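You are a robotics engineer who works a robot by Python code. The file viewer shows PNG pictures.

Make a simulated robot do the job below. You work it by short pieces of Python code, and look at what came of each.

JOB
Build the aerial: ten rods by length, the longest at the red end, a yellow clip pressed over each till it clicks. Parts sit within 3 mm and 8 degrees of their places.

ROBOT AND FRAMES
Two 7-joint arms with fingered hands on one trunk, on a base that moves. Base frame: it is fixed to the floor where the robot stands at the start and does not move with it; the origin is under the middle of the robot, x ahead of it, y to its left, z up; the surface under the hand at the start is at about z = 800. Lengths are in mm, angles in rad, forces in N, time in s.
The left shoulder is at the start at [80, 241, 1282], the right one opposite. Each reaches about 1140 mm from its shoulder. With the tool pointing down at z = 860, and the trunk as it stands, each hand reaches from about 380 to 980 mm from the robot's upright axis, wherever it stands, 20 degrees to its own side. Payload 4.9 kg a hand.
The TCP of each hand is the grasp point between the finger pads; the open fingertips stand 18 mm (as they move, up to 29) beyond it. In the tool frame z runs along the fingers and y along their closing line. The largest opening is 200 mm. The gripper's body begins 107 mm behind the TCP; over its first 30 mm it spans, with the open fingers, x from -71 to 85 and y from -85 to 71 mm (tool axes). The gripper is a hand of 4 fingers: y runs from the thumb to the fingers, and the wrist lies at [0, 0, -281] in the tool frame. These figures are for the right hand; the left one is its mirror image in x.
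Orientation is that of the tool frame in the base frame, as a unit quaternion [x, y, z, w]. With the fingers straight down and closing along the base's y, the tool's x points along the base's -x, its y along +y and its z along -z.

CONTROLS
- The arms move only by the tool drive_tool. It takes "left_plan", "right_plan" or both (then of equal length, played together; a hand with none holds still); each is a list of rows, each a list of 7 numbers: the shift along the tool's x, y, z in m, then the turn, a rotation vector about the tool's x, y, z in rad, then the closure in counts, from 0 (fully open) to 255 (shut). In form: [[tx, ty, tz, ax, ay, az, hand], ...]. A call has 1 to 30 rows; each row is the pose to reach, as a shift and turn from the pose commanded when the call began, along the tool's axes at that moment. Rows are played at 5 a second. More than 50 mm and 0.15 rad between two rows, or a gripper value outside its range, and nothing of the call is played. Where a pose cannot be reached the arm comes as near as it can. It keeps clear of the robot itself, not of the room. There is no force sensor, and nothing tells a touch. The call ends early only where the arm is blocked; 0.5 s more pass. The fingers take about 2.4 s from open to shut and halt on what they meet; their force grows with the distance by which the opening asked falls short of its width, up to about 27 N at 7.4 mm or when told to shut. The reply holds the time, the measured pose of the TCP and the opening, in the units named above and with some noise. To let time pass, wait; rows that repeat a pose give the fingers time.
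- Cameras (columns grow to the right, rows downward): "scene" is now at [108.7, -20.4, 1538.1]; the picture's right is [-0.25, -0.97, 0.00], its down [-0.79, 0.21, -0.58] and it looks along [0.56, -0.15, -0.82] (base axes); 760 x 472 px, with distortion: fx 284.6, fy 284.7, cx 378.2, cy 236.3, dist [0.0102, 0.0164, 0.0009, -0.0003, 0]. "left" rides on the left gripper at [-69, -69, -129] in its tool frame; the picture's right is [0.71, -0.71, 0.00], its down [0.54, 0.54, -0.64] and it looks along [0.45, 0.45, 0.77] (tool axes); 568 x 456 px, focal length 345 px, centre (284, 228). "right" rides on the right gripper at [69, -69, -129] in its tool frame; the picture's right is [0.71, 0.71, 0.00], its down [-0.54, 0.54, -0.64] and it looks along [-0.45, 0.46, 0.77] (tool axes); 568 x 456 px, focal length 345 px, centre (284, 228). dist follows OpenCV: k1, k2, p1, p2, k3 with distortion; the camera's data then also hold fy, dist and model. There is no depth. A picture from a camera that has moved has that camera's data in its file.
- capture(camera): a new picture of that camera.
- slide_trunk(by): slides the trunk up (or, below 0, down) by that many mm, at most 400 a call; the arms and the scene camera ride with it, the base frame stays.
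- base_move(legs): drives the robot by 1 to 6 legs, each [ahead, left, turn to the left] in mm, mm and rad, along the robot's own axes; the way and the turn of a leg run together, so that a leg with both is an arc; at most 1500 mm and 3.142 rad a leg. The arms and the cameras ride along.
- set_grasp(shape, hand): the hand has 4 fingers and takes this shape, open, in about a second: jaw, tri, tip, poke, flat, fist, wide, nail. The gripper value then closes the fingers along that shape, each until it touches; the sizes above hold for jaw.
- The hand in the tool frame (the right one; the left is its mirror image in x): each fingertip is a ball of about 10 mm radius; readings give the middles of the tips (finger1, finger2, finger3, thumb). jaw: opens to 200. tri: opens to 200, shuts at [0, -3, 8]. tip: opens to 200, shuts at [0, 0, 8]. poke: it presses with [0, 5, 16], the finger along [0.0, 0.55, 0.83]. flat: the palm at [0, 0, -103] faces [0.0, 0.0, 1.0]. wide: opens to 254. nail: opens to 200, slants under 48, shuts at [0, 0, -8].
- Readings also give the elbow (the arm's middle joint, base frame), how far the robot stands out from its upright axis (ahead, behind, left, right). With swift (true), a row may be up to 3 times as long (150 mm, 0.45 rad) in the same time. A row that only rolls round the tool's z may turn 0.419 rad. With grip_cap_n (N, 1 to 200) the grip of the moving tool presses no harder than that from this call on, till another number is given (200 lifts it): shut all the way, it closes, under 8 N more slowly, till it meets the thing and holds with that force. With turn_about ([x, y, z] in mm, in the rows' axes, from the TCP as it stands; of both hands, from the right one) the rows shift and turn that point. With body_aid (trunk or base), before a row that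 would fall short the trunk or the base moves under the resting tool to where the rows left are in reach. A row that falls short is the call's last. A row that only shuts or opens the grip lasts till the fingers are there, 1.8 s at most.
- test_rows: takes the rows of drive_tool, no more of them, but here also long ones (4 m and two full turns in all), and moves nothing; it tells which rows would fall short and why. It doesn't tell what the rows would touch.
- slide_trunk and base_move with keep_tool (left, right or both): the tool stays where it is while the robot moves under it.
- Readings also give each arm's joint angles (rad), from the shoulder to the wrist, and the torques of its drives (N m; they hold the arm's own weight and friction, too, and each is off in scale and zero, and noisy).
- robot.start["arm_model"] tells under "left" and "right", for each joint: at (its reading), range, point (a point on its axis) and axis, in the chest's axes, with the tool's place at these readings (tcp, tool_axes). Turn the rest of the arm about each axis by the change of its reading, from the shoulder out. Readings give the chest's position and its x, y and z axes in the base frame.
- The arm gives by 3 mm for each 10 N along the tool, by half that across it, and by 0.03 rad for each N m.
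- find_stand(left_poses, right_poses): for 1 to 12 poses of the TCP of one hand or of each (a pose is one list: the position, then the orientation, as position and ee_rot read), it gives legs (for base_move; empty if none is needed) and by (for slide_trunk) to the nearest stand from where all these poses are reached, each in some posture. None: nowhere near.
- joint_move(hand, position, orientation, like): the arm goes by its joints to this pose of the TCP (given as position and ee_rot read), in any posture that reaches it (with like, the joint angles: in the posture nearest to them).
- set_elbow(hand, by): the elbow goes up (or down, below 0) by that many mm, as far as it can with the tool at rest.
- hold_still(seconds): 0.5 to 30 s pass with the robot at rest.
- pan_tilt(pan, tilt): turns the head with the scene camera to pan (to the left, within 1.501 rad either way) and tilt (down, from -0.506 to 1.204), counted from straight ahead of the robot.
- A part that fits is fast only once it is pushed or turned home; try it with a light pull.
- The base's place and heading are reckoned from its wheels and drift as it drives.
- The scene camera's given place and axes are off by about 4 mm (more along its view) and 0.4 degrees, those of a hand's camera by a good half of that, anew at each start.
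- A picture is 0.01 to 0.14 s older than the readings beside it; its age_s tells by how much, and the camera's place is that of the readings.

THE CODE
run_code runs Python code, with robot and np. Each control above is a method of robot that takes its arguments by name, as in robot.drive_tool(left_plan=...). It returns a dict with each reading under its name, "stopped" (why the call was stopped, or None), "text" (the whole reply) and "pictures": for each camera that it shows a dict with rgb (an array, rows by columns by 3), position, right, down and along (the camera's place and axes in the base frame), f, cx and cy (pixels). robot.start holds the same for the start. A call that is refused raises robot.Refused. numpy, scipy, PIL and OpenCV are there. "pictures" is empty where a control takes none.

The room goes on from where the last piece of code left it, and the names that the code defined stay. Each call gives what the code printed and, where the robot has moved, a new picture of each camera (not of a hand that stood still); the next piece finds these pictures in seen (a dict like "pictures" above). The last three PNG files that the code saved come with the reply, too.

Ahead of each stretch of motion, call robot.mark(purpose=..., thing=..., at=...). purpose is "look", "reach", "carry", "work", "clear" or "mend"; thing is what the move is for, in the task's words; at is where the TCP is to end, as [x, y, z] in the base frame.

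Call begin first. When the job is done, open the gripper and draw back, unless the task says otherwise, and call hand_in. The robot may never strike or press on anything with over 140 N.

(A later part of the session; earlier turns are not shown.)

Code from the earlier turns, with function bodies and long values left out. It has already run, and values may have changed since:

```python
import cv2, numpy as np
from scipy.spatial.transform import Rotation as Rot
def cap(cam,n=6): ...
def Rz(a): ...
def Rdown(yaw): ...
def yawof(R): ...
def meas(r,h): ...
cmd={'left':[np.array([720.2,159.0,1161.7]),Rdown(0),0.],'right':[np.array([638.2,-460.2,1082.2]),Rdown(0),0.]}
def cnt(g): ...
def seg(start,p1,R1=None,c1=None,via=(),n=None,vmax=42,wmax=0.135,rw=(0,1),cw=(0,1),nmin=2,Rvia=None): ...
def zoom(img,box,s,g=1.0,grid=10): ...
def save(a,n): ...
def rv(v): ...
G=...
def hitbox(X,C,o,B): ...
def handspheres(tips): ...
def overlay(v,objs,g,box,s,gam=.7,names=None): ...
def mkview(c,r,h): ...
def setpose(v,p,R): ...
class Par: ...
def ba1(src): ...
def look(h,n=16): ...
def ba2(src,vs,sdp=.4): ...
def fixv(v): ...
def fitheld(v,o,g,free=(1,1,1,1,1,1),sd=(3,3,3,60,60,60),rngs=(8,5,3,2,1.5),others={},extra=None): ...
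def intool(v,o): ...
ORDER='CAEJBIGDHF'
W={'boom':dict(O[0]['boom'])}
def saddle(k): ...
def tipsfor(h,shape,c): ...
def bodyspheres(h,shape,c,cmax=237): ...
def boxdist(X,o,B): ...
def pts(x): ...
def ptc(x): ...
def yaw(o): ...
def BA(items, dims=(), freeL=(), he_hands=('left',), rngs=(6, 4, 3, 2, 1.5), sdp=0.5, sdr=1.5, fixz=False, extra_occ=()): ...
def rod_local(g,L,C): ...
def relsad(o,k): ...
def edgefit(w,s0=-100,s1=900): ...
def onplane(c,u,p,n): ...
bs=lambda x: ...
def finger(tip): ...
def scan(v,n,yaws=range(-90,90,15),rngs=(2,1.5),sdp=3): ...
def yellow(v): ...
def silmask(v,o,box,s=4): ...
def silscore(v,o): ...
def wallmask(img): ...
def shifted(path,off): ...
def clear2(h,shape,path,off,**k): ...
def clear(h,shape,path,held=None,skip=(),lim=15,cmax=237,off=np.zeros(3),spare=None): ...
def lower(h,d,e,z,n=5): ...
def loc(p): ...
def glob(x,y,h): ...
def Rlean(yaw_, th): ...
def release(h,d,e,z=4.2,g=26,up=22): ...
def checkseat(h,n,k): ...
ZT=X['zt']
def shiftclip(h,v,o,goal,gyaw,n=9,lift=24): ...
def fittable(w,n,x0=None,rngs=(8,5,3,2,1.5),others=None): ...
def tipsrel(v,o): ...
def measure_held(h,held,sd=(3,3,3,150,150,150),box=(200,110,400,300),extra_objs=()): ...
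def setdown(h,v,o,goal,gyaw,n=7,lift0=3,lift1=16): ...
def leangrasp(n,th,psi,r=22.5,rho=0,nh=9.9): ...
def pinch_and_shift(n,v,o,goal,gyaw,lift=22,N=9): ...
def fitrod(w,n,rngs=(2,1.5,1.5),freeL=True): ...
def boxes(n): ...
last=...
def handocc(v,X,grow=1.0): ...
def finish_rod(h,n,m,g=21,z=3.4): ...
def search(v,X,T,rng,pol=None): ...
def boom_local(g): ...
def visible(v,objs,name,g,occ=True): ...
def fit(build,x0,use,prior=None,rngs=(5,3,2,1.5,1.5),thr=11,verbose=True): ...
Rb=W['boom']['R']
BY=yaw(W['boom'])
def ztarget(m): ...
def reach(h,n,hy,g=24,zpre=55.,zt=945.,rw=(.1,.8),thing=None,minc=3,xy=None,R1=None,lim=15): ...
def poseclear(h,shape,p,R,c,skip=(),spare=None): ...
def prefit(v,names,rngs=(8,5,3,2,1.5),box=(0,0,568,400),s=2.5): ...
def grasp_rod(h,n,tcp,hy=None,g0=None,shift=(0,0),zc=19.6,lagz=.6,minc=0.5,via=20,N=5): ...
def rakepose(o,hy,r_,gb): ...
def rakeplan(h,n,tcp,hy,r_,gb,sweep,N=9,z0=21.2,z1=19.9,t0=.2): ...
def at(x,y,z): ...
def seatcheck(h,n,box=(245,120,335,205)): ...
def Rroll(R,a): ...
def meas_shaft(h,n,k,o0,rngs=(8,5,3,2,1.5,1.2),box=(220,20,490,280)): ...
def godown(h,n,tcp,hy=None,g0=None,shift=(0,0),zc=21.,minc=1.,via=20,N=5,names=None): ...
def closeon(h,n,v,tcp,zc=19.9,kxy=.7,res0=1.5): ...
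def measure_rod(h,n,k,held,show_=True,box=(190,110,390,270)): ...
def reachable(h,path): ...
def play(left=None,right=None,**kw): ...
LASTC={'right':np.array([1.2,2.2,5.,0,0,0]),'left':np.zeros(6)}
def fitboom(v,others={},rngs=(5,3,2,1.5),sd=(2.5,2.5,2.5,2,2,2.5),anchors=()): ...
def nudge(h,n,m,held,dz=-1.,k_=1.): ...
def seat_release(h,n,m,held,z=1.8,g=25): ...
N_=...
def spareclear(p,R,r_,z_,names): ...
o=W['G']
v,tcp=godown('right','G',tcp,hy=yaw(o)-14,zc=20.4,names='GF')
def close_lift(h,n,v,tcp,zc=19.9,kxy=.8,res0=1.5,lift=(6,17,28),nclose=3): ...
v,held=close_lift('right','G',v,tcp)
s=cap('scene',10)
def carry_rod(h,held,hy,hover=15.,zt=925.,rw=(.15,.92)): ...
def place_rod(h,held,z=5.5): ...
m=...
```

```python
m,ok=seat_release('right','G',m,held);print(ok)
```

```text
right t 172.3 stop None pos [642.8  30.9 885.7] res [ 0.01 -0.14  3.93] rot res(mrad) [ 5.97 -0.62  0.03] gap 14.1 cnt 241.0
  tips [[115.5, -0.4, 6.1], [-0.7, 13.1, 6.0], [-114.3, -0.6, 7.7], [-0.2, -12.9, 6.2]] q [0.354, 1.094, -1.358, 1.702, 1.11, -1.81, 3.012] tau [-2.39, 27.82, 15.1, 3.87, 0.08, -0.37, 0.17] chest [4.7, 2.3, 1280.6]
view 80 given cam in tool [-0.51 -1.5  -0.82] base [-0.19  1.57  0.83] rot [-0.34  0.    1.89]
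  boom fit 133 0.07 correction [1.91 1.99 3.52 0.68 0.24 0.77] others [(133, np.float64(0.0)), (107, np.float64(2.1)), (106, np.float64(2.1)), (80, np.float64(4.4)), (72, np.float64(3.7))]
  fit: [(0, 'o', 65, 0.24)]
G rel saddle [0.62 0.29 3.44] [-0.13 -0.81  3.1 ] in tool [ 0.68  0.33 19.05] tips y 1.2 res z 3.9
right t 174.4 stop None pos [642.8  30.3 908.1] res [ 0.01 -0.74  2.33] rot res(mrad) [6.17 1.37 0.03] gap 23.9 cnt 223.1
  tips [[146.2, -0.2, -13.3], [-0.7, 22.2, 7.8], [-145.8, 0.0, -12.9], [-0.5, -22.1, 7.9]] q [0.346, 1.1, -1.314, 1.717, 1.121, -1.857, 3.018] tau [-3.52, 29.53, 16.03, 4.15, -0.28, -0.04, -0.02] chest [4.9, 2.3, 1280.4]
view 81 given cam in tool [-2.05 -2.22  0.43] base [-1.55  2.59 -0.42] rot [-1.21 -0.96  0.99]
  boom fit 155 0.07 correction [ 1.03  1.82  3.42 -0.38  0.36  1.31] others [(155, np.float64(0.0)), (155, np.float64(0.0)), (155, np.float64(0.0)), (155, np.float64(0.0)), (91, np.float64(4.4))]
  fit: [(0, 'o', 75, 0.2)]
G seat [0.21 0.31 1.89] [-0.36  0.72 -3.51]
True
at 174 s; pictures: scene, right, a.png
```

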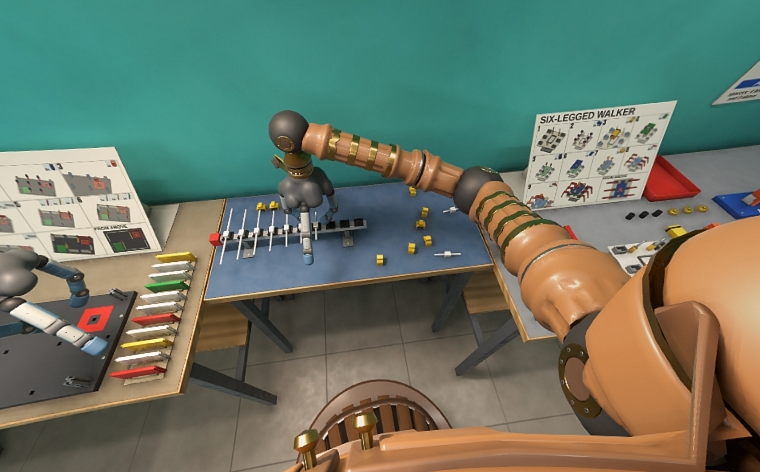

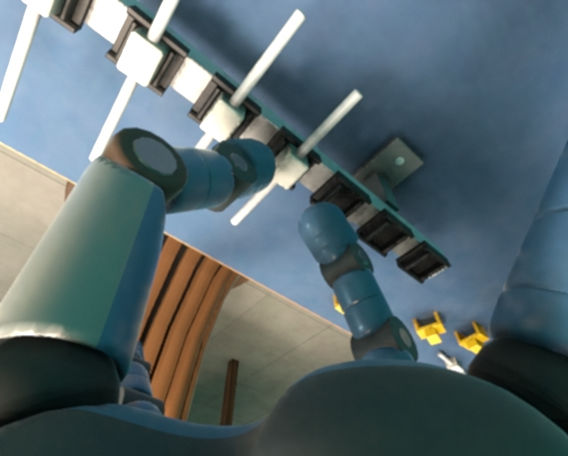

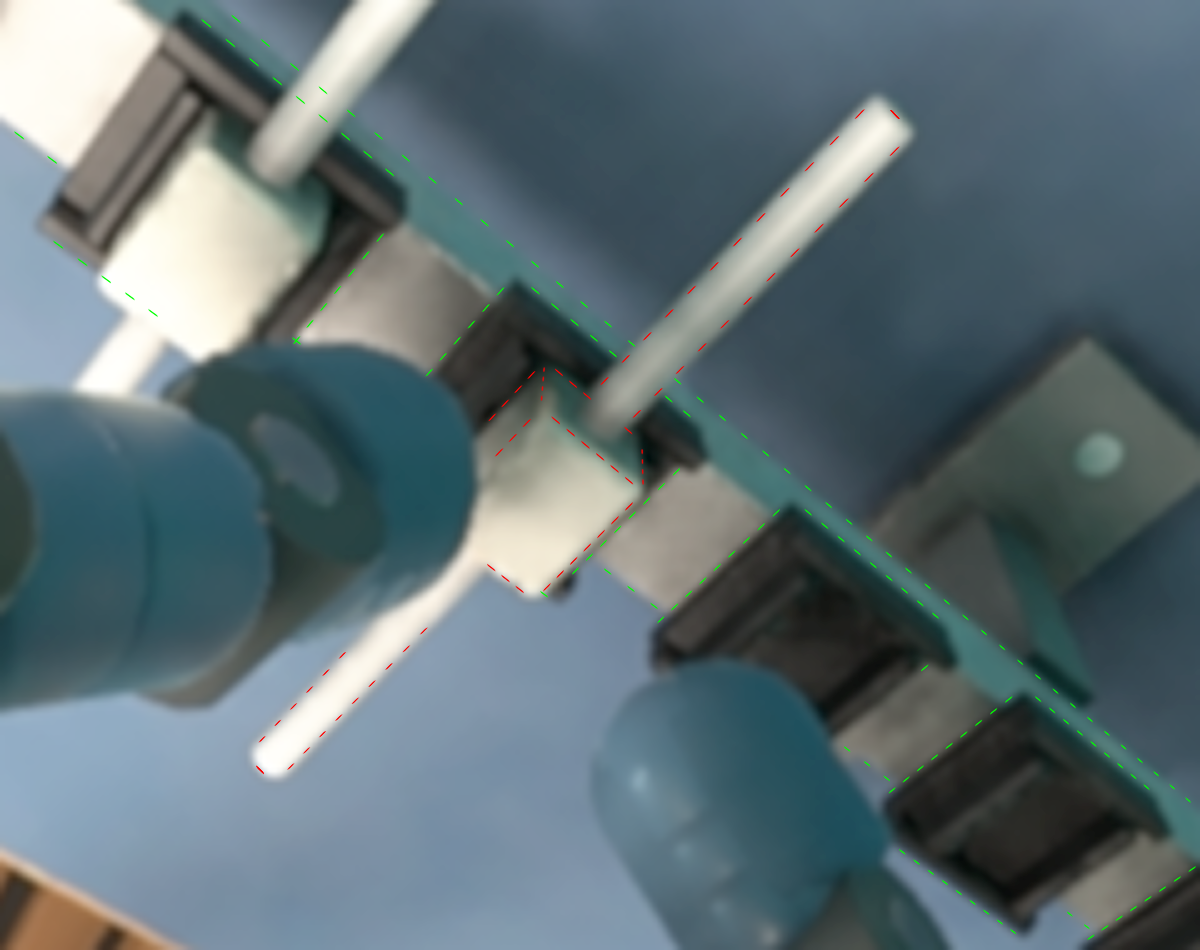

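```python
W['f']=dict(W['f'],p=glob(56.5,-602.3,0));W['e']=dict(W['e'],p=glob(155,-583,0))
for n in 'FH':
    o=W[n]
    for sk in (-14,-10,-6,-3,0,3,6,10,14):
        R=Rdown(yaw(o)+sk);res=[spareclear(o['p']+[0,0,z],R,r_,z_,['f','g','h','i','j','rackR']) for z,r_,z_ in ((20,146,-12),(20,134,-4),(32,125,2),(48,114,6))]
        print(n,sk,[(min(d,key=d.get),min(d.values())) for d in res],poseclear('right','tip',o['p']+[0,0,20],R,cnt(23),skip=(n,)))
```

```text
F -14 [('f', 23.2), ('f', 13.4), ('f', 9.5), ('f', 7.7)] {'table': 2.0}
F -10 [('f', 21.4), ('f', 11.3), ('f', 7.3), ('f', 6.7)] {'table': 2.0}
F -6 [('f', 20.5), ('f', 10.0), ('f', 5.7), ('f', 5.8)] {'table': 2.0}
F -3 [('f', 21.2), ('f', 11.0), ('f', 7.0), ('f', 7.0)] {'table': 2.0}
F 0 [('g', 18.7), ('f', 12.7), ('f', 8.8), ('f', 9.9)] {'table': 2.0}
F 3 [('g', 12.8), ('g', 8.8), ('g', 10.8), ('f', 13.7)] {'table': 2.0}
F 6 [('g', 7.2), ('g', 2.0), ('g', 4.8), ('g', 13.9)] {'table': 2.0, 'g': 6.7}
F 10 [('g', 2.2), ('g', -7.3), ('g', -2.9), ('g', 9.4)] {'table': 2.0, 'g': 1.6}
F 14 [('g', -1.4), ('g', -13.0), ('g', -7.0), ('g', 7.9)] {'table': 2.0, 'g': -1.9}
H -14 [('rackR', 12.6), ('i', 3.3), ('i', -1.3), ('i', 5.1)] {'table': 2.0}
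H -10 [('rackR', 9.4), ('i', 3.4), ('i', -1.3), ('i', 5.0)] {'table': 2.0, 'rackR': 9.4}
H -6 [('rackR', 6.9), ('i', 3.6), ('i', -0.8), ('i', 5.3)] {'table': 2.0, 'rackR': 6.9}
H -3 [('rackR', 5.5), ('i', 6.3), ('i', 2.8), ('i', 7.4)] {'table': 2.0, 'rackR': 5.5}
H 0 [('rackR', 4.5), ('i', 9.2), ('i', 6.6), ('i', 11.0)] {'table': 2.0, 'rackR': 4.5}
H 3 [('rackR', 3.8), ('i', 12.7), ('i', 10.4), ('i', 15.4)] {'table': 2.0, 'rackR': 3.8}
H 6 [('rackR', 3.6), ('rackR', 15.6), ('i', 15.2), ('i', 20.3)] {'table': 2.0, 'rackR': 3.6}
H 10 [('rackR', 5.2), ('rackR', 16.5), ('i', 22.5), ('i', 25.9)] {'table': 2.0, 'rackR': 5.2}
H 14 [('rackR', 12.1), ('rackR', 20.6), ('rackR', 28.2), ('i', 31.5)] {'table': 2.0}
at 174 s; pictures: none, as the robot has not moved
```

```python
v=reach('right','F',yaw(W['F'])-1,g=23,zpre=55)
if v:
    N_,tcp=prefit(v,'FDef',box=(0,0,568,456));print(tcp-v['tcp'][0])
```

```text
right rows 23 clearance {'G': (11.9, 0, (0, -22, 7)), 'I': (14.2, 0, (0, -22, 7))}
right t 179.3 stop None pos [ 645.8 -418.4  854.6] res [-0.1   0.29 -1.33] rot res(mrad) [ 4.21 -4.27  2.29] gap 23.2 cnt 225.7
  tips [[145.0, 0.6, -12.5], [-0.6, 20.7, 7.5], [-145.9, 0.2, -14.5], [-0.5, -22.1, 7.9]] q [1.185, 1.297, -1.655, 1.778, 1.286, -1.539, 0.621] tau [-2.91, 28.78, 17.48, 2.83, -0.1, -0.17, 0.04] chest [4.3, 0.1, 1282.8]
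view 82 given cam in tool [ 0.96 -0.74 -0.8 ] base [-0.73  0.97  0.8 ] rot [ 0.17 -0.56 -1.68]
  fit: [(0, 'F', 64, 0.2), (0, 'D', 83, 0.15), (0, 'e', 21, 0.13), (0, 'f', 86, 0.11)]
   zt [799.87] +- [0.75]
   F136 [ 647.47 -418.65  -90.13] +- [0.6 0.6 0.3]
   D300 [ 777.49 -411.48 -103.29] +- [0.89 0.66 0.25]
   e445 [ 759.5  -314.83  -95.54] +- [0.84 0.87 2.27]
   f515 [ 658.27 -323.81 -117.79] +- [0.6  0.58 0.31]
   v0 [-0.    0.01  0.03  0.16  0.27  0.  ] +- [0.5  0.5  0.49 1.46 1.44 1.5 ]
F shift [1.56 0.78] -0.3 local [  57.26 -699.93] -83.2
D shift [-0.26 -0.41] 0.1 local [ 185.46 -677.08] -96.3
e shift [ 0.85 -0.42] 1.6 local [ 155.9  -583.31] -88.6
f shift [-0.26 -2.17] 0.0 local [  56.5  -604.49] -110.8
[0.   0.   1.06]
at 179 s; pictures: scene, right, a.png
```

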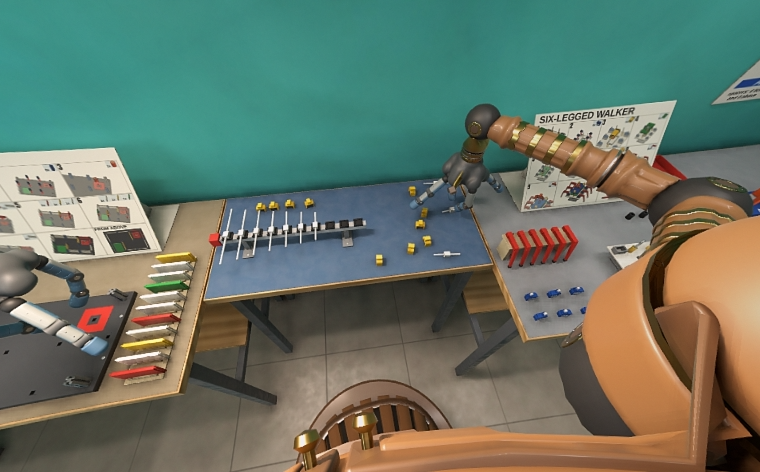

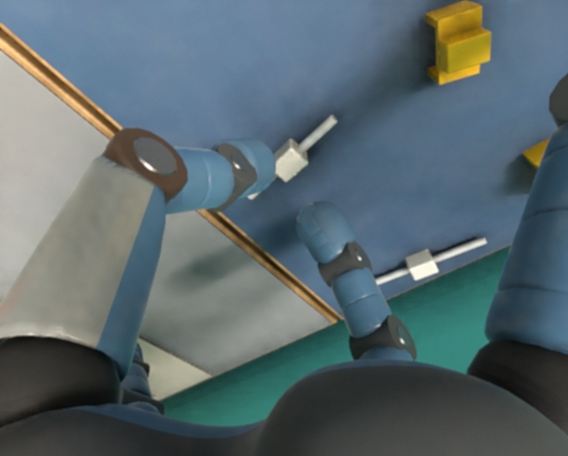

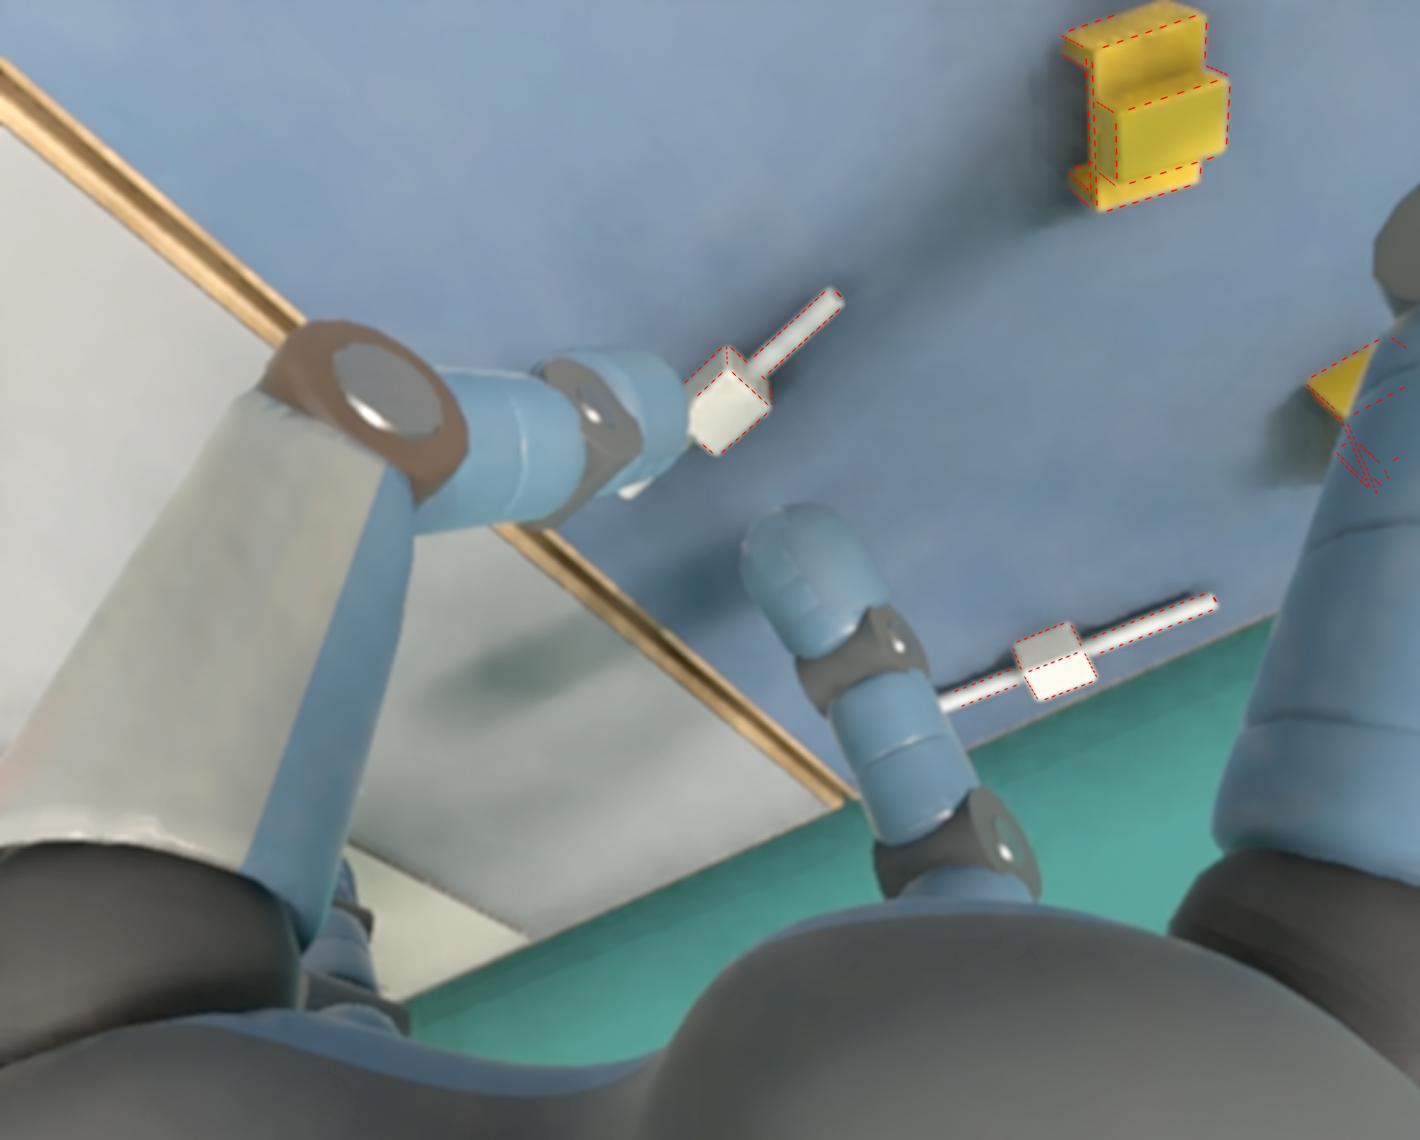

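```python
W.update({n:N_[n] for n in 'FDf'})
v,tcp=godown('right','F',tcp,hy=yaw(W['F'])-.5,zc=20.6,names='FDf')
if abs(tcp[2]-ZT-21)<3.5:v,held=close_lift('right','F',v,tcp)
```

```text
right rows 5 clearance {'F': (4.4, 4, (0, 21, 8)), 'table': (2.6, 4, (0, 21, 8))}
right t 180.7 stop None pos [ 647.6 -419.   820.8] res [ 0.03 -0.07 -1.  ] rot res(mrad) [ 5.65 -0.03 -4.64] gap 23.2 cnt 225.7
  tips [[145.0, 0.6, -12.5], [-0.6, 20.7, 7.5], [-145.9, 0.2, -14.5], [-0.5, -22.1, 7.9]] q [1.178, 1.265, -1.695, 1.742, 1.251, -1.499, 0.607] tau [-3.12, 28.96, 17.69, 3.19, 0.11, -0.29, -0.04] chest [4.6, 0.2, 1283.1]
view 83 given cam in tool [ 1.14 -1.89 -1.3 ] base [-1.88  1.17  1.31] rot [-1.35 -2.45  2.51]
  fit: [(0, 'F', 92, 0.2), (0, 'D', 72, 0.28), (0, 'f', 94, 0.11)]
   zt [798.66] +- [0.62]
   F268 [ 647.91 -419.26  -90.02] +- [0.57 0.57 0.14]
   D269 [ 777.89 -412.57 -103.69] +- [0.84 0.64 0.34]
   f247 [ 658.94 -324.43 -118.17] +- [0.58 0.56 0.28]
   v0 [-0.    0.01  0.06  0.58  0.32  0.01] +- [0.5  0.5  0.49 1.4  1.44 1.5 ]
F shift [ 0.44 -0.62] 0.1 local [  57.77 -700.49] -83.1
D shift [ 0.4  -1.09] -0.4 local [ 185.99 -678.12] -96.7
f shift [ 0.67 -0.62] -0.4 local [  57.25 -605.02] -111.2
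dz [0.   0.   2.26] tcp height 22.13663972687334 rel [-0.26 -0.31 22.14]
adjust [ 0.82  0.22 -2.24]
right t 183.0 stop None pos [ 648.3 -418.9  845.2] res [-0.08 -0.19 -2.36] rot res(mrad) [ 5.64 -2.86 -3.23] gap 14.3 cnt 241.0
  tips [[120.9, -0.2, 3.7], [-0.5, 13.8, 7.2], [-116.3, 0.4, 6.1], [0.6, -15.7, 6.8]] q [1.18, 1.286, -1.66, 1.763, 1.276, -1.534, 0.614] tau [-3.51, 28.52, 17.78, 2.06, 0.06, -0.24, 0.01] chest [4.5, 0.2, 1283.1]
view 84 given cam in tool [ 1.64 -1.83 -1.3 ] base [-1.81  1.66  1.3 ] rot [-2.55  2.12  0.96]
  fit: [(0, 'o', 73, 0.07)]
  fit: [(0, 'o', 73, 0.07)]
  fit: [(0, 'o', 73, 0.07)]
F in tool [-0.64  0.6  18.73] [ 0.79 -0.2   6.44]
  tip on part [ 0.08 14.41  9.98] [-2.66]
  tip on part [ -1.42 -14.84  13.69] [-2.2]
at 183 s; pictures: scene, right, a.png
```

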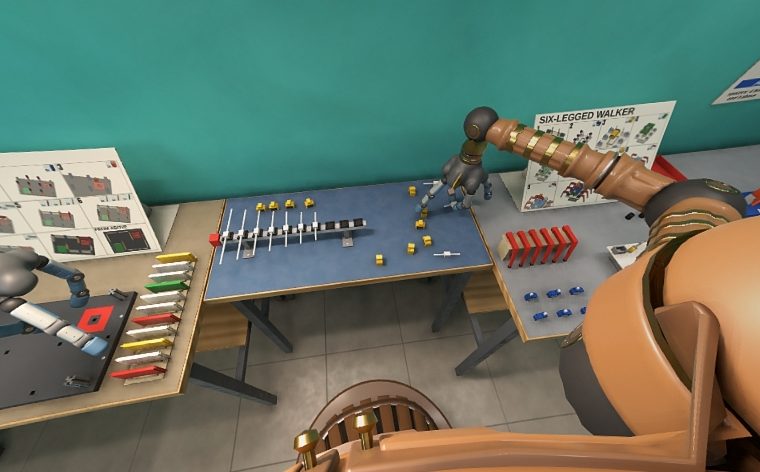

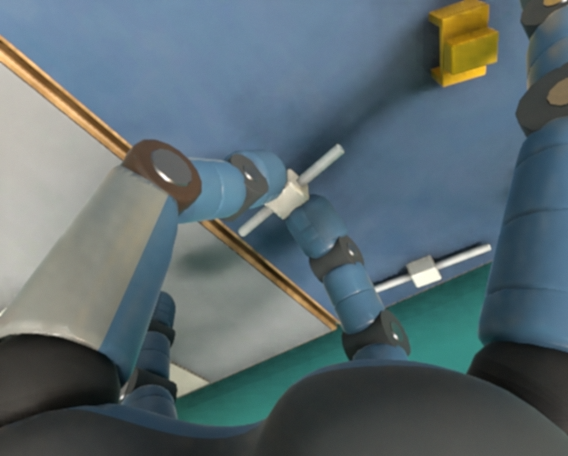

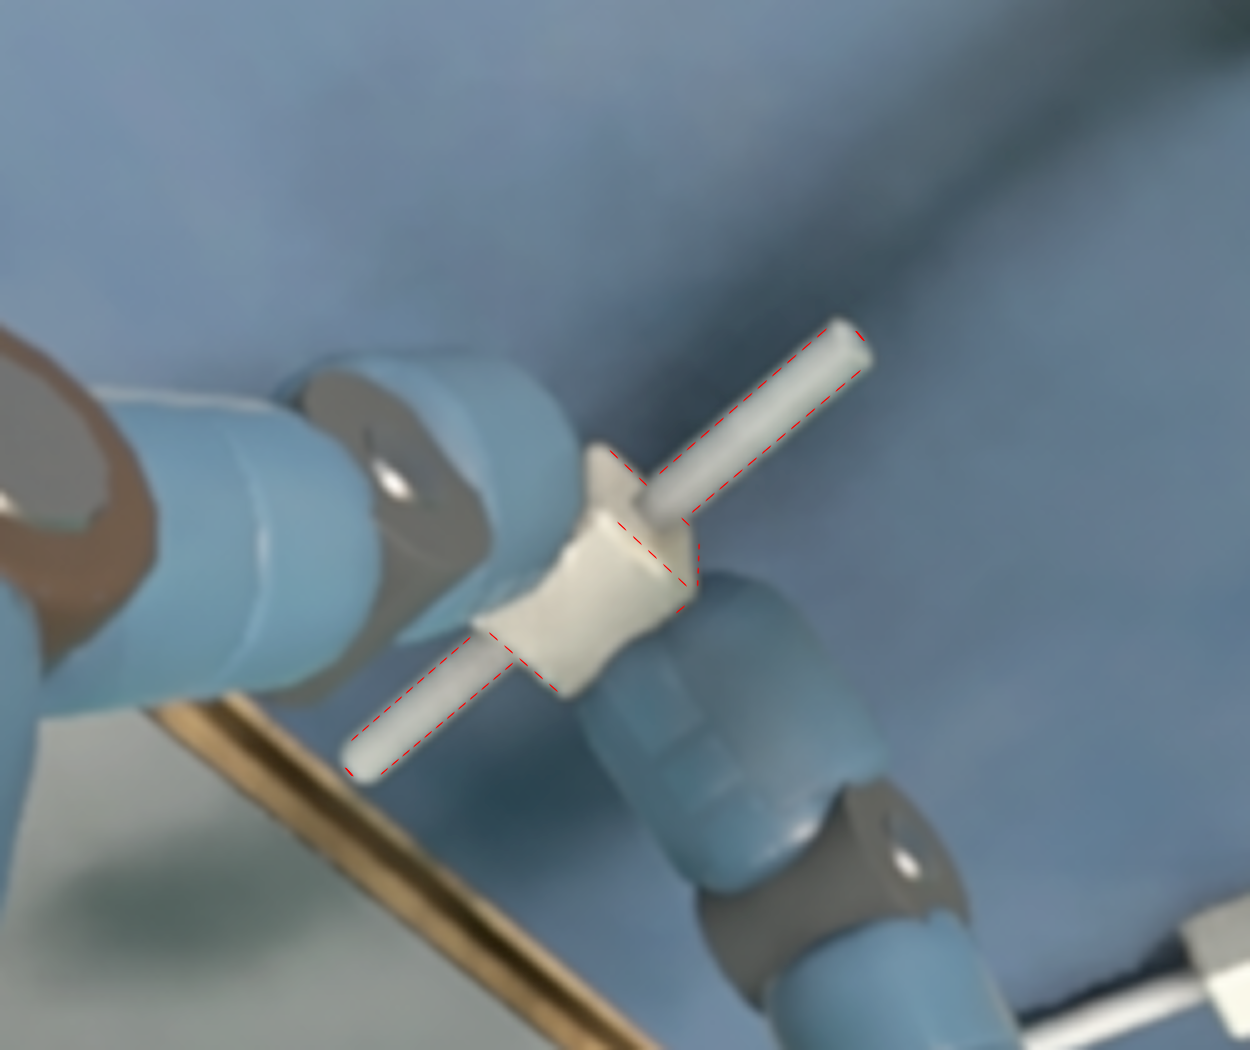

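```python
LASTC['right']=np.array([-2.5,0,3.5,0,0,0])
if carry_rod('right',held,BY,rw=(.2,.95)):m=place_rod('right',held,z=6.)
```

```text
right rows 18 clearance {'f': (10.5, 0, (116, 0, 6)), 'boom': (10.6, 17, (0, 17, 8))}
right t 187.1 stop None pos [631.4 -91.6 901.1] res [-0.94  1.39  0.66] rot res(mrad) [ 2.13  1.86 -0.98] gap 12.5 cnt 241.0
  tips [[114.9, 0.2, 5.5], [0.1, 13.7, 8.3], [-116.3, 0.4, 6.1], [0.6, -15.7, 6.8]] q [0.646, 1.389, -1.649, 1.876, 1.374, -1.548, -0.197] tau [-3.41, 27.54, 17.93, 2.21, -0.1, -0.19, 0.31] chest [5.3, 2.0, 1283.6]
view 85 given cam in tool [ 0.64 -0.61 -1.98] base [-0.72 -0.52  1.98] rot [-0.05 -1.8   1.64]
  boom fit 157 0.06 correction [-1.61 -2.06  4.06  0.56 -0.23  2.77] others [(157, np.float64(0.0)), (157, np.float64(0.0)), (157, np.float64(0.0)), (157, np.float64(0.0)), (52, np.float64(3.6))]
  fit: [(0, 'o', 64, 0.14)]
F rel saddle [ 0.5  -1.31 19.65] [0.24 0.2  5.8 ] in tool [-0.12  0.49 18.77] tips y 0.1 res z 0.7
right t 188.6 stop None pos [630.9 -92.1 888.5] res [-1.1  -0.47  1.7 ] rot res(mrad) [4.13 1.72 1.27] gap 12.3 cnt 241.0
  tips [[117.3, 0.5, 6.0], [0.4, 13.8, 7.1], [-117.1, -0.1, 6.6], [0.1, -15.1, 7.8]] q [0.644, 1.372, -1.663, 1.871, 1.353, -1.538, -0.197] tau [-3.8, 27.1, 17.22, 2.01, 0.18, 0.12, 0.09] chest [5.0, 1.8, 1283.6]
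view 86 given cam in tool [ 0.82  0.18 -1.91] base [-0.78  0.28  1.91] rot [-0.84 -1.31  2.77]
  boom fit 136 0.05 correction [-1.64 -0.49  4.3   0.09 -0.21  3.24] others [(136, np.float64(0.0)), (136, np.float64(0.0)), (136, np.float64(0.0)), (136, np.float64(0.0)), (42, np.float64(4.2))]
  fit: [(0, 'o', 65, 0.13)]
F rel saddle [ 0.09 -0.28  7.07] [-1.49 -0.1   2.95] in tool [-0.42  0.15 19.01] tips y 0.45 res z 1.7
at 189 s; pictures: scene, right, a.png
```

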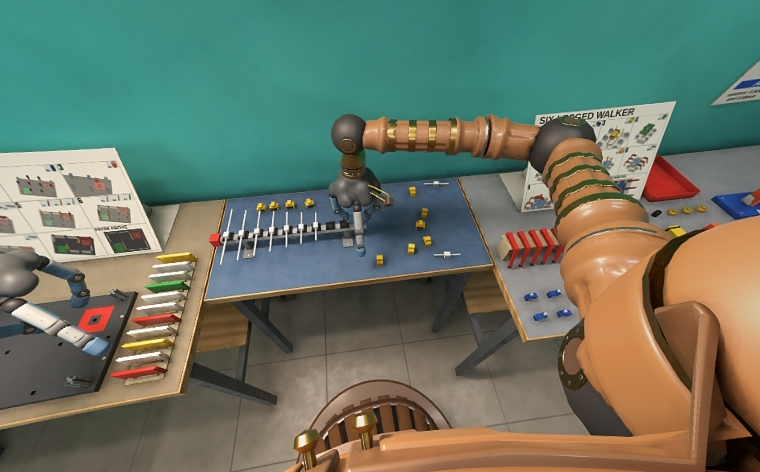

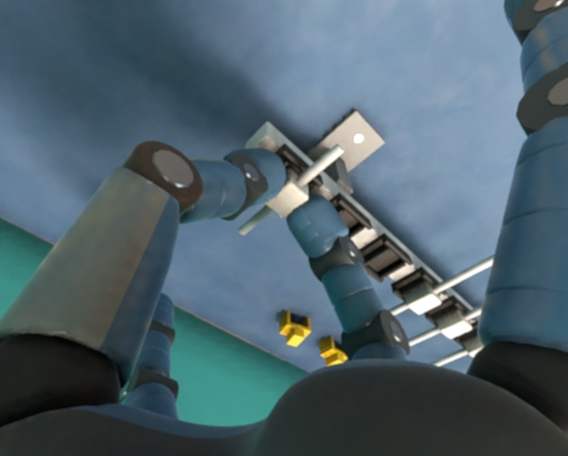

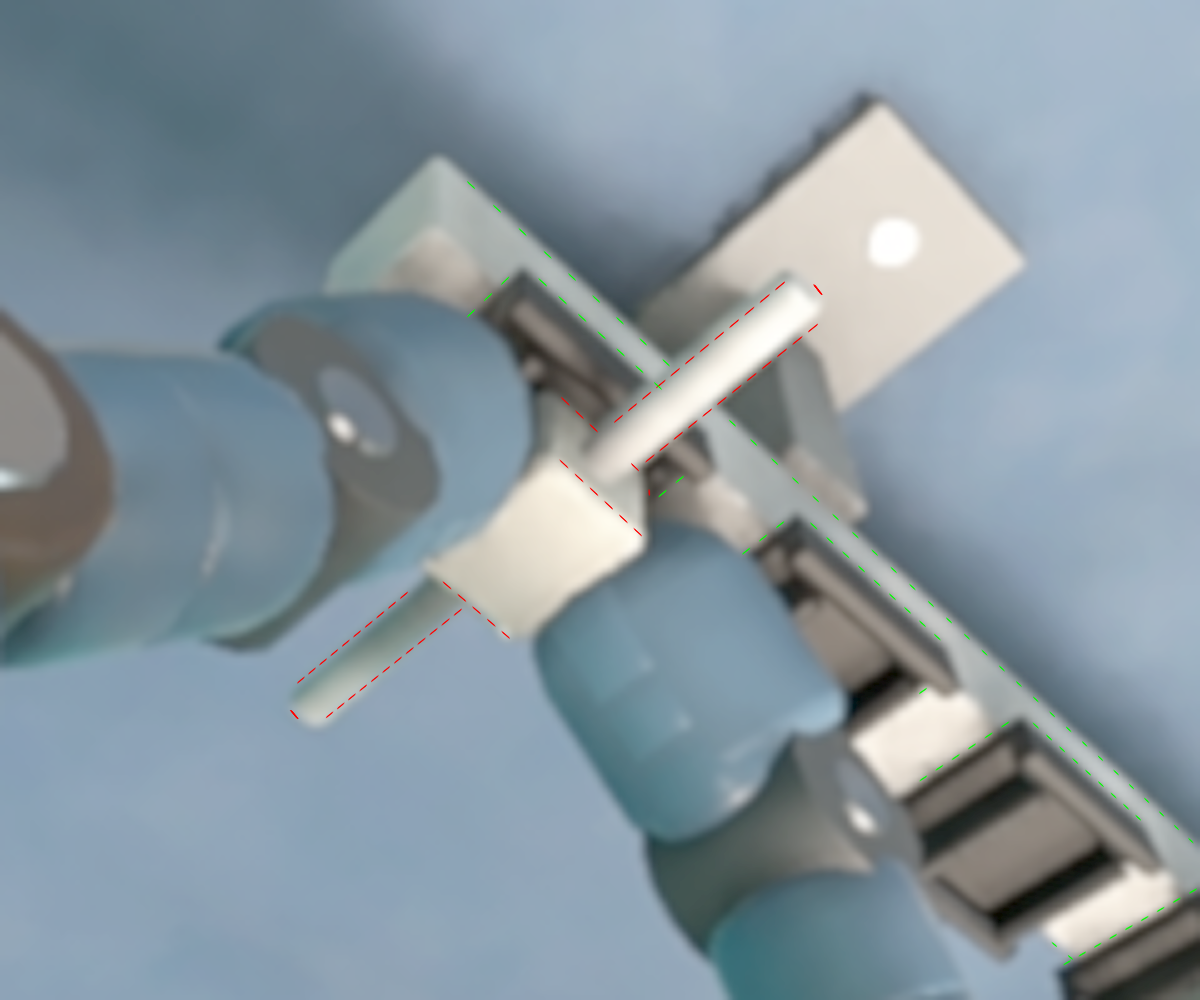

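```python
m[3][0]*=.4
m,ok=seat_release('right','F',m,held,z=2.4);print(ok)
```

```text
right t 189.5 stop None pos [631.6 -91.5 885.5] res [-0.37 -0.04  3.37] rot res(mrad) [0.13 2.   0.84] gap 13.7 cnt 241.0
  tips [[114.9, -0.3, 6.0], [0.4, 13.4, 6.7], [-116.1, -0.1, 6.3], [0.0, -14.7, 6.8]] q [0.642, 1.368, -1.667, 1.866, 1.349, -1.536, -0.206] tau [-4.11, 25.84, 15.99, 0.33, -0.76, 0.79, 0.1] chest [4.3, 2.7, 1283.2]
view 87 given cam in tool [ 1.55 -0.56  0.15] base [-1.61 -0.36 -0.15] rot [ 3.7  -0.91  1.03]
  boom fit 135 0.05 correction [-2.65 -1.04  4.1   0.64 -0.18  1.22] others [(135, np.float64(0.0)), (135, np.float64(0.0)), (135, np.float64(0.0)), (135, np.float64(0.0)), (53, np.float64(6.3))]
  fit: [(0, 'o', 67, 0.2)]
F rel saddle [0.47 0.11 3.75] [-1.49 -5.07  6.26] in tool [-1.73  0.99 19.07] tips y 0.45 res z 3.4
right t 191.7 stop None pos [631.8 -89.9 906. ] res [-0.17  1.56 -0.13] rot res(mrad) [0.13 2.   0.84] gap 25.3 cnt 223.1
  tips [[144.6, 0.2, -11.7], [0.1, 21.1, 8.0], [-145.4, 0.6, -13.1], [-0.2, -21.4, 8.4]] q [0.642, 1.388, -1.635, 1.88, 1.375, -1.562, -0.199] tau [-3.31, 27.71, 17.54, 1.59, -0.05, -0.43, 0.05] chest [5.8, 1.8, 1283.9]
view 88 given cam in tool [ 1.27 -0.43 -1.55] base [-1.31 -0.26  1.55] rot [ 2.67 -0.03  0.27]
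  boom fit 175 0.06 correction [-2.86 -1.59  5.25  1.43 -0.26  1.88] others [(175, np.float64(0.0)), (175, np.float64(0.0)), (175, np.float64(0.0)), (175, np.float64(0.0)), (71, np.float64(4.2))]
  fit: [(0, 'o', 58, 0.14)]
F seat [ 0.91  1.51 -1.11] [-1.26 -2.13  3.44]
False
at 192 s; pictures: scene, right, a.png
```

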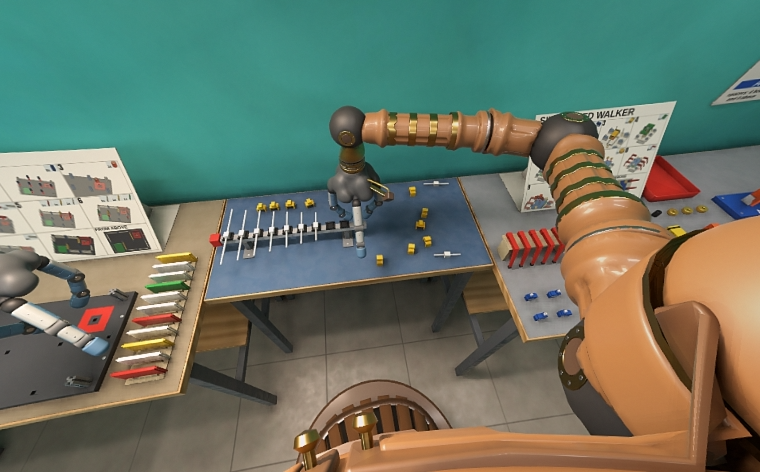

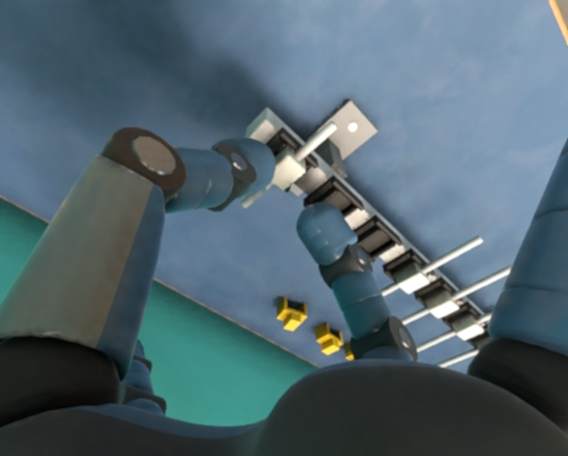

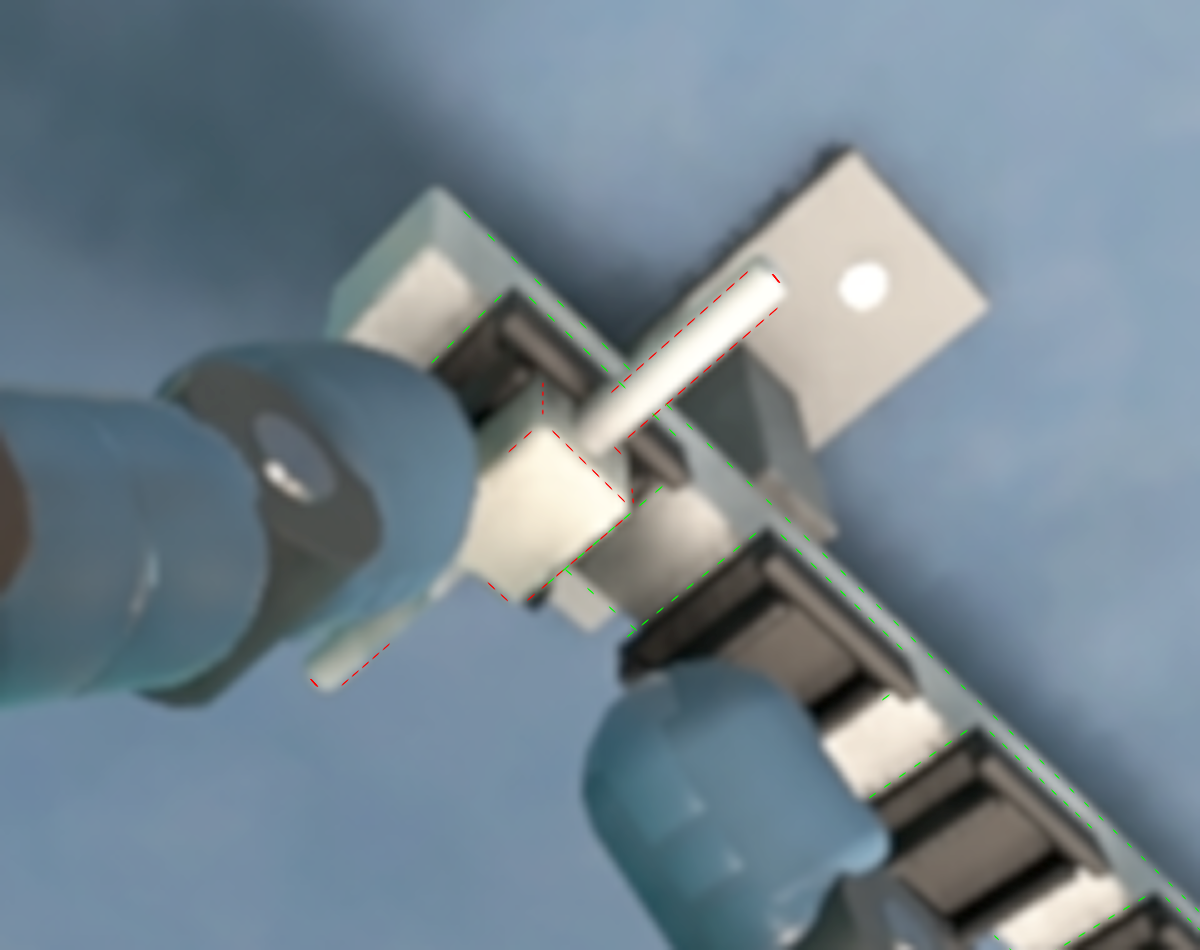

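```python
o=W['D']
for r_ in (98,104,108):
    p,R=rakepose(o,yaw(o),r_,3.)
    print(r_,loc(p)[:2],[poseclear('right','tip',p+[0,0,z],R,cnt(2*r_-20)) for z in (20.5,55)],finger([0,r_,8]).round(1).tolist())
print(poseclear('right','tip',p-46*R[:,1]+[0,0,20.5],R,cnt(196),skip=('D',)))
print(loc(W['posterR']['p']),W['posterR']['B'])
```

```text
98 [ 108.53 -668.96] [{'wall': 5.6, 'table': 2.5, 'D': 2.9}, {'wall': 5.6}] [[0.0, 57.0, -108.5], [0.0, 96.3, -60.6], [0.0, 98.5, -20.1], [0.0, 98.0, 8.0]]
104 [ 102.57 -668.26] [{'wall': 7.6, 'table': 2.5, 'D': 2.9}, {'wall': 7.6}] [[0.0, 57.0, -108.5], [0.0, 95.8, -60.1], [0.0, 101.8, -20.1], [0.0, 104.0, 8.0]]
108 [  98.6  -667.79] [{'wall': 7.6, 'table': 2.5, 'D': 2.8}, {'wall': 7.6}] [[0.0, 57.0, -108.5], [0.0, 94.7, -59.3], [0.0, 103.7, -19.8], [0.0, 108.0, 8.0]]
{'table': 2.5}
[  115.3  -1119.84   -65.78] [[[-100. -190.    0.]
  [ 100.  190.  280.]]]
at 192 s; pictures: none, as the robot has not moved
```

```python
p,R=rakepose(o,yaw(o),102,3.)
v=reach('right','D',yaw(o),g=184,zpre=58,xy=p[:2]-Rb[:2,0]*1.0,minc=3)
if v:
    N_,tcp=prefit(v,'Def',box=(0,0,568,456));print(tcp-v['tcp'][0])
```

```text
right rows 22 clearance {'F': (12.6, 0, (0, -22, 7)), 'wall': (8.3, 20, (0, 100, -20))}
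right t 196.3 stop None pos [ 697.9 -395.   856.6] res [ 0.5  -0.4  -2.33] rot res(mrad) [4.38 0.9  0.74] gap 184.3 cnt 20.4
  tips [[144.9, 0.7, -12.8], [0.0, 101.3, 9.4], [-145.4, 0.6, -13.1], [-0.1, -101.0, 7.6]] q [1.052, 1.304, -1.611, 1.639, 1.302, -1.545, 0.833] tau [-2.31, 32.0, 17.76, 3.38, -0.19, -0.2, 0.31] chest [5.1, 0.8, 1279.9]
view 89 given cam in tool [ 0.17 -2.04 -2.29] base [-1.94  0.63  2.29] rot [-0.11 -2.3   0.91]
  fit: [(0, 'D', 104, 0.1), (0, 'e', 82, 0.15), (0, 'f', 15, 0.11)]
   zt [798.26] +- [0.71]
   D364 [ 777.66 -411.59 -103.61] +- [0.68 0.64 0.17]
   e445 [ 760.19 -315.76  -97.18] +- [0.65 0.58 0.38]
   f79 [ 658.98 -324.35 -117.38] +- [0.56 0.57 0.89]
   v0 [-0.    0.    0.07  0.06 -0.23 -0.  ] +- [0.5  0.5  0.49 1.45 1.46 1.5 ]
D shift [-0.23  0.99] 0.1 local [ 185.64 -677.17] -96.7
e shift [ 1.55 -1.36] -0.0 local [ 156.7  -584.16] -90.2
f shift [0.04 0.08] 0.8 local [  57.27 -604.94] -110.4
[0.   0.   2.67]
at 196 s; pictures: scene, right, a.png
```

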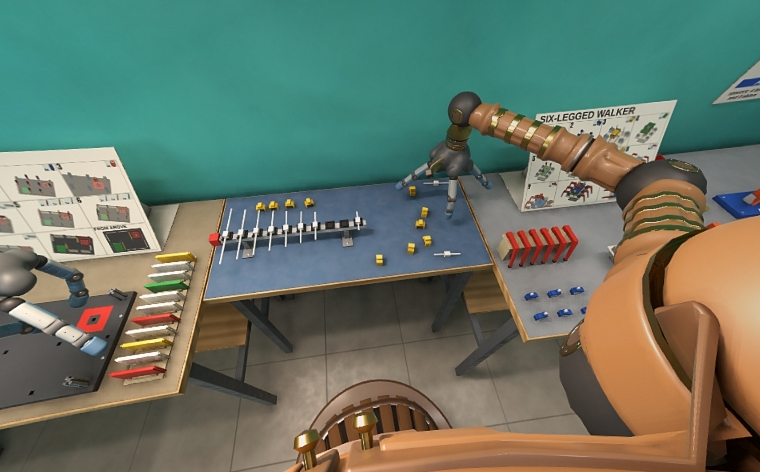

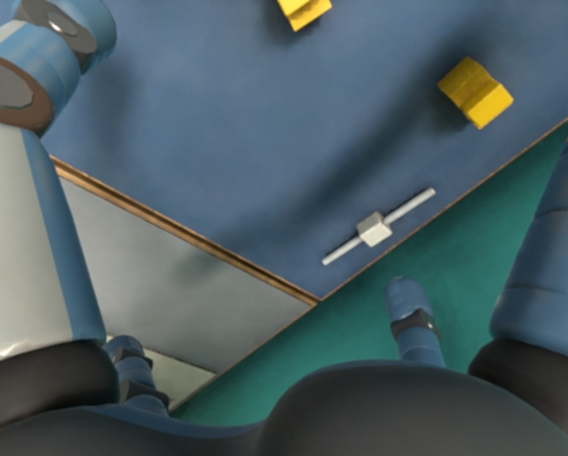

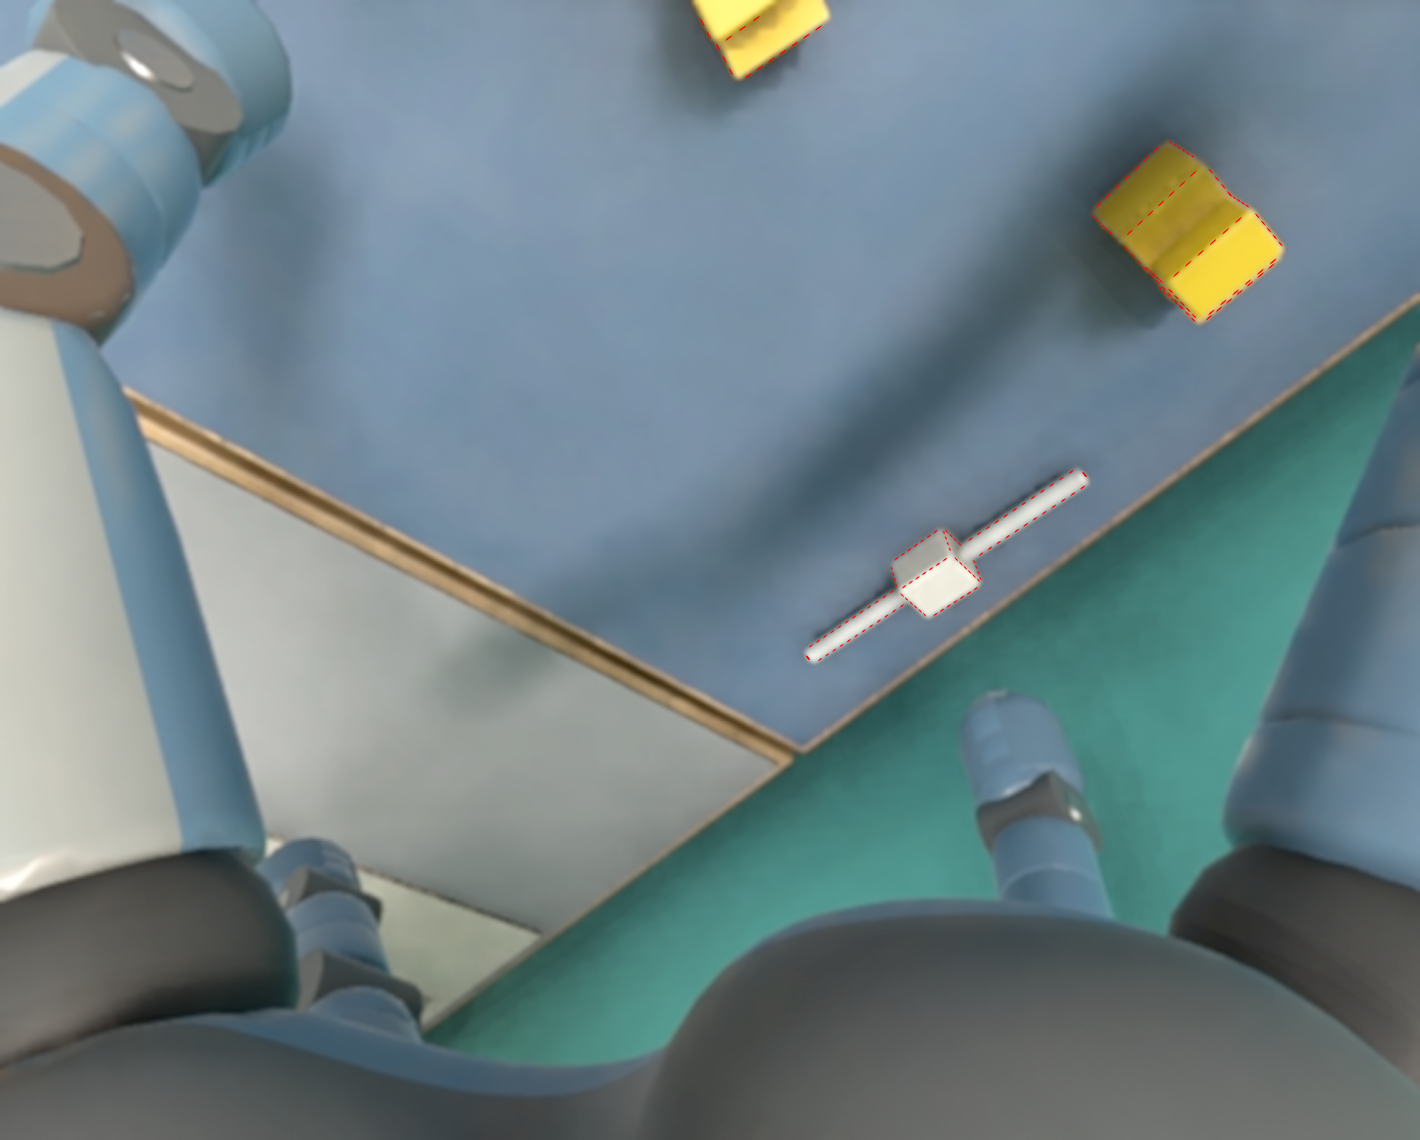

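```python
W.update({n:N_[n] for n in 'De'});o=W['D'];off=cmd['right'][0]-tcp
p,R=rakepose(o,yaw(o),101.3,3.5);ey=R[:,1]
path=seg(cmd['right'],p+[0,0,21.3]+off,R,via=[p+[0,0,50]+off,p+[0,0,40]+off],n=5,rw=(0,.5))
if clear('right','tip',path,off=off)>2:
    robot.mark(purpose='reach',thing='rod (90 mm), to draw it off the wall',at=list(map(float,p+[0,0,21.3])))
    play(right=path);v=look('right');N_,tcp=prefit(v,'De',box=(250,50,568,330),s=4.5)
    print('ball rel',N_['D']['R'].T@(tcp+v['tcp'][1]@v['tips'][1]-N_['D']['p']),tcp[2]-ZT)
```

```text
right rows 5 clearance {'wall': (6.5, 4, (0, 100, -20)), 'D': (4.1, 4, (0, 102, 8)), 'table': (3.3, 4, (0, 102, 8))}
right t 197.6 stop None pos [ 697.9 -391.7  821.4] res [-0.73  0.48 -0.49] rot res(mrad) [ 2.81 -0.34 -0.62] gap 184.3 cnt 20.4
  tips [[144.9, 0.7, -12.8], [0.0, 101.3, 9.4], [-145.4, 0.6, -13.1], [-0.1, -101.0, 7.6]] q [1.042, 1.262, -1.651, 1.604, 1.26, -1.499, 0.822] tau [-2.83, 30.7, 17.05, 3.18, -0.1, -0.2, 0.02] chest [4.3, 1.3, 1281.6]
view 90 given cam in tool [ 0.11 -0.11 -1.18] base [-0.08  0.13  1.18] rot [-0.67 -0.93  0.79]
  fit: [(0, 'D', 101, 0.14), (0, 'e', 80, 0.16)]
   zt [799.32] +- [0.64]
   D439 [ 777.23 -411.72 -103.56] +- [0.65 0.61 0.17]
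   e397 [ 759.74 -315.4   -96.95] +- [0.62 0.56 0.33]
   v0 [ 0.   -0.    0.04  0.25 -0.01  0.  ] +- [0.5  0.5  0.49 1.41 1.48 1.5 ]
D shift [-0.43 -0.13] 0.1 local [ 185.23 -677.35] -96.6
e shift [-0.44  0.36] 0.2 local [ 156.21 -583.86] -90.0
ball rel [-0.73 19.48 12.65] 22.079728565798064
at 198 s; pictures: scene, right, a.png
```

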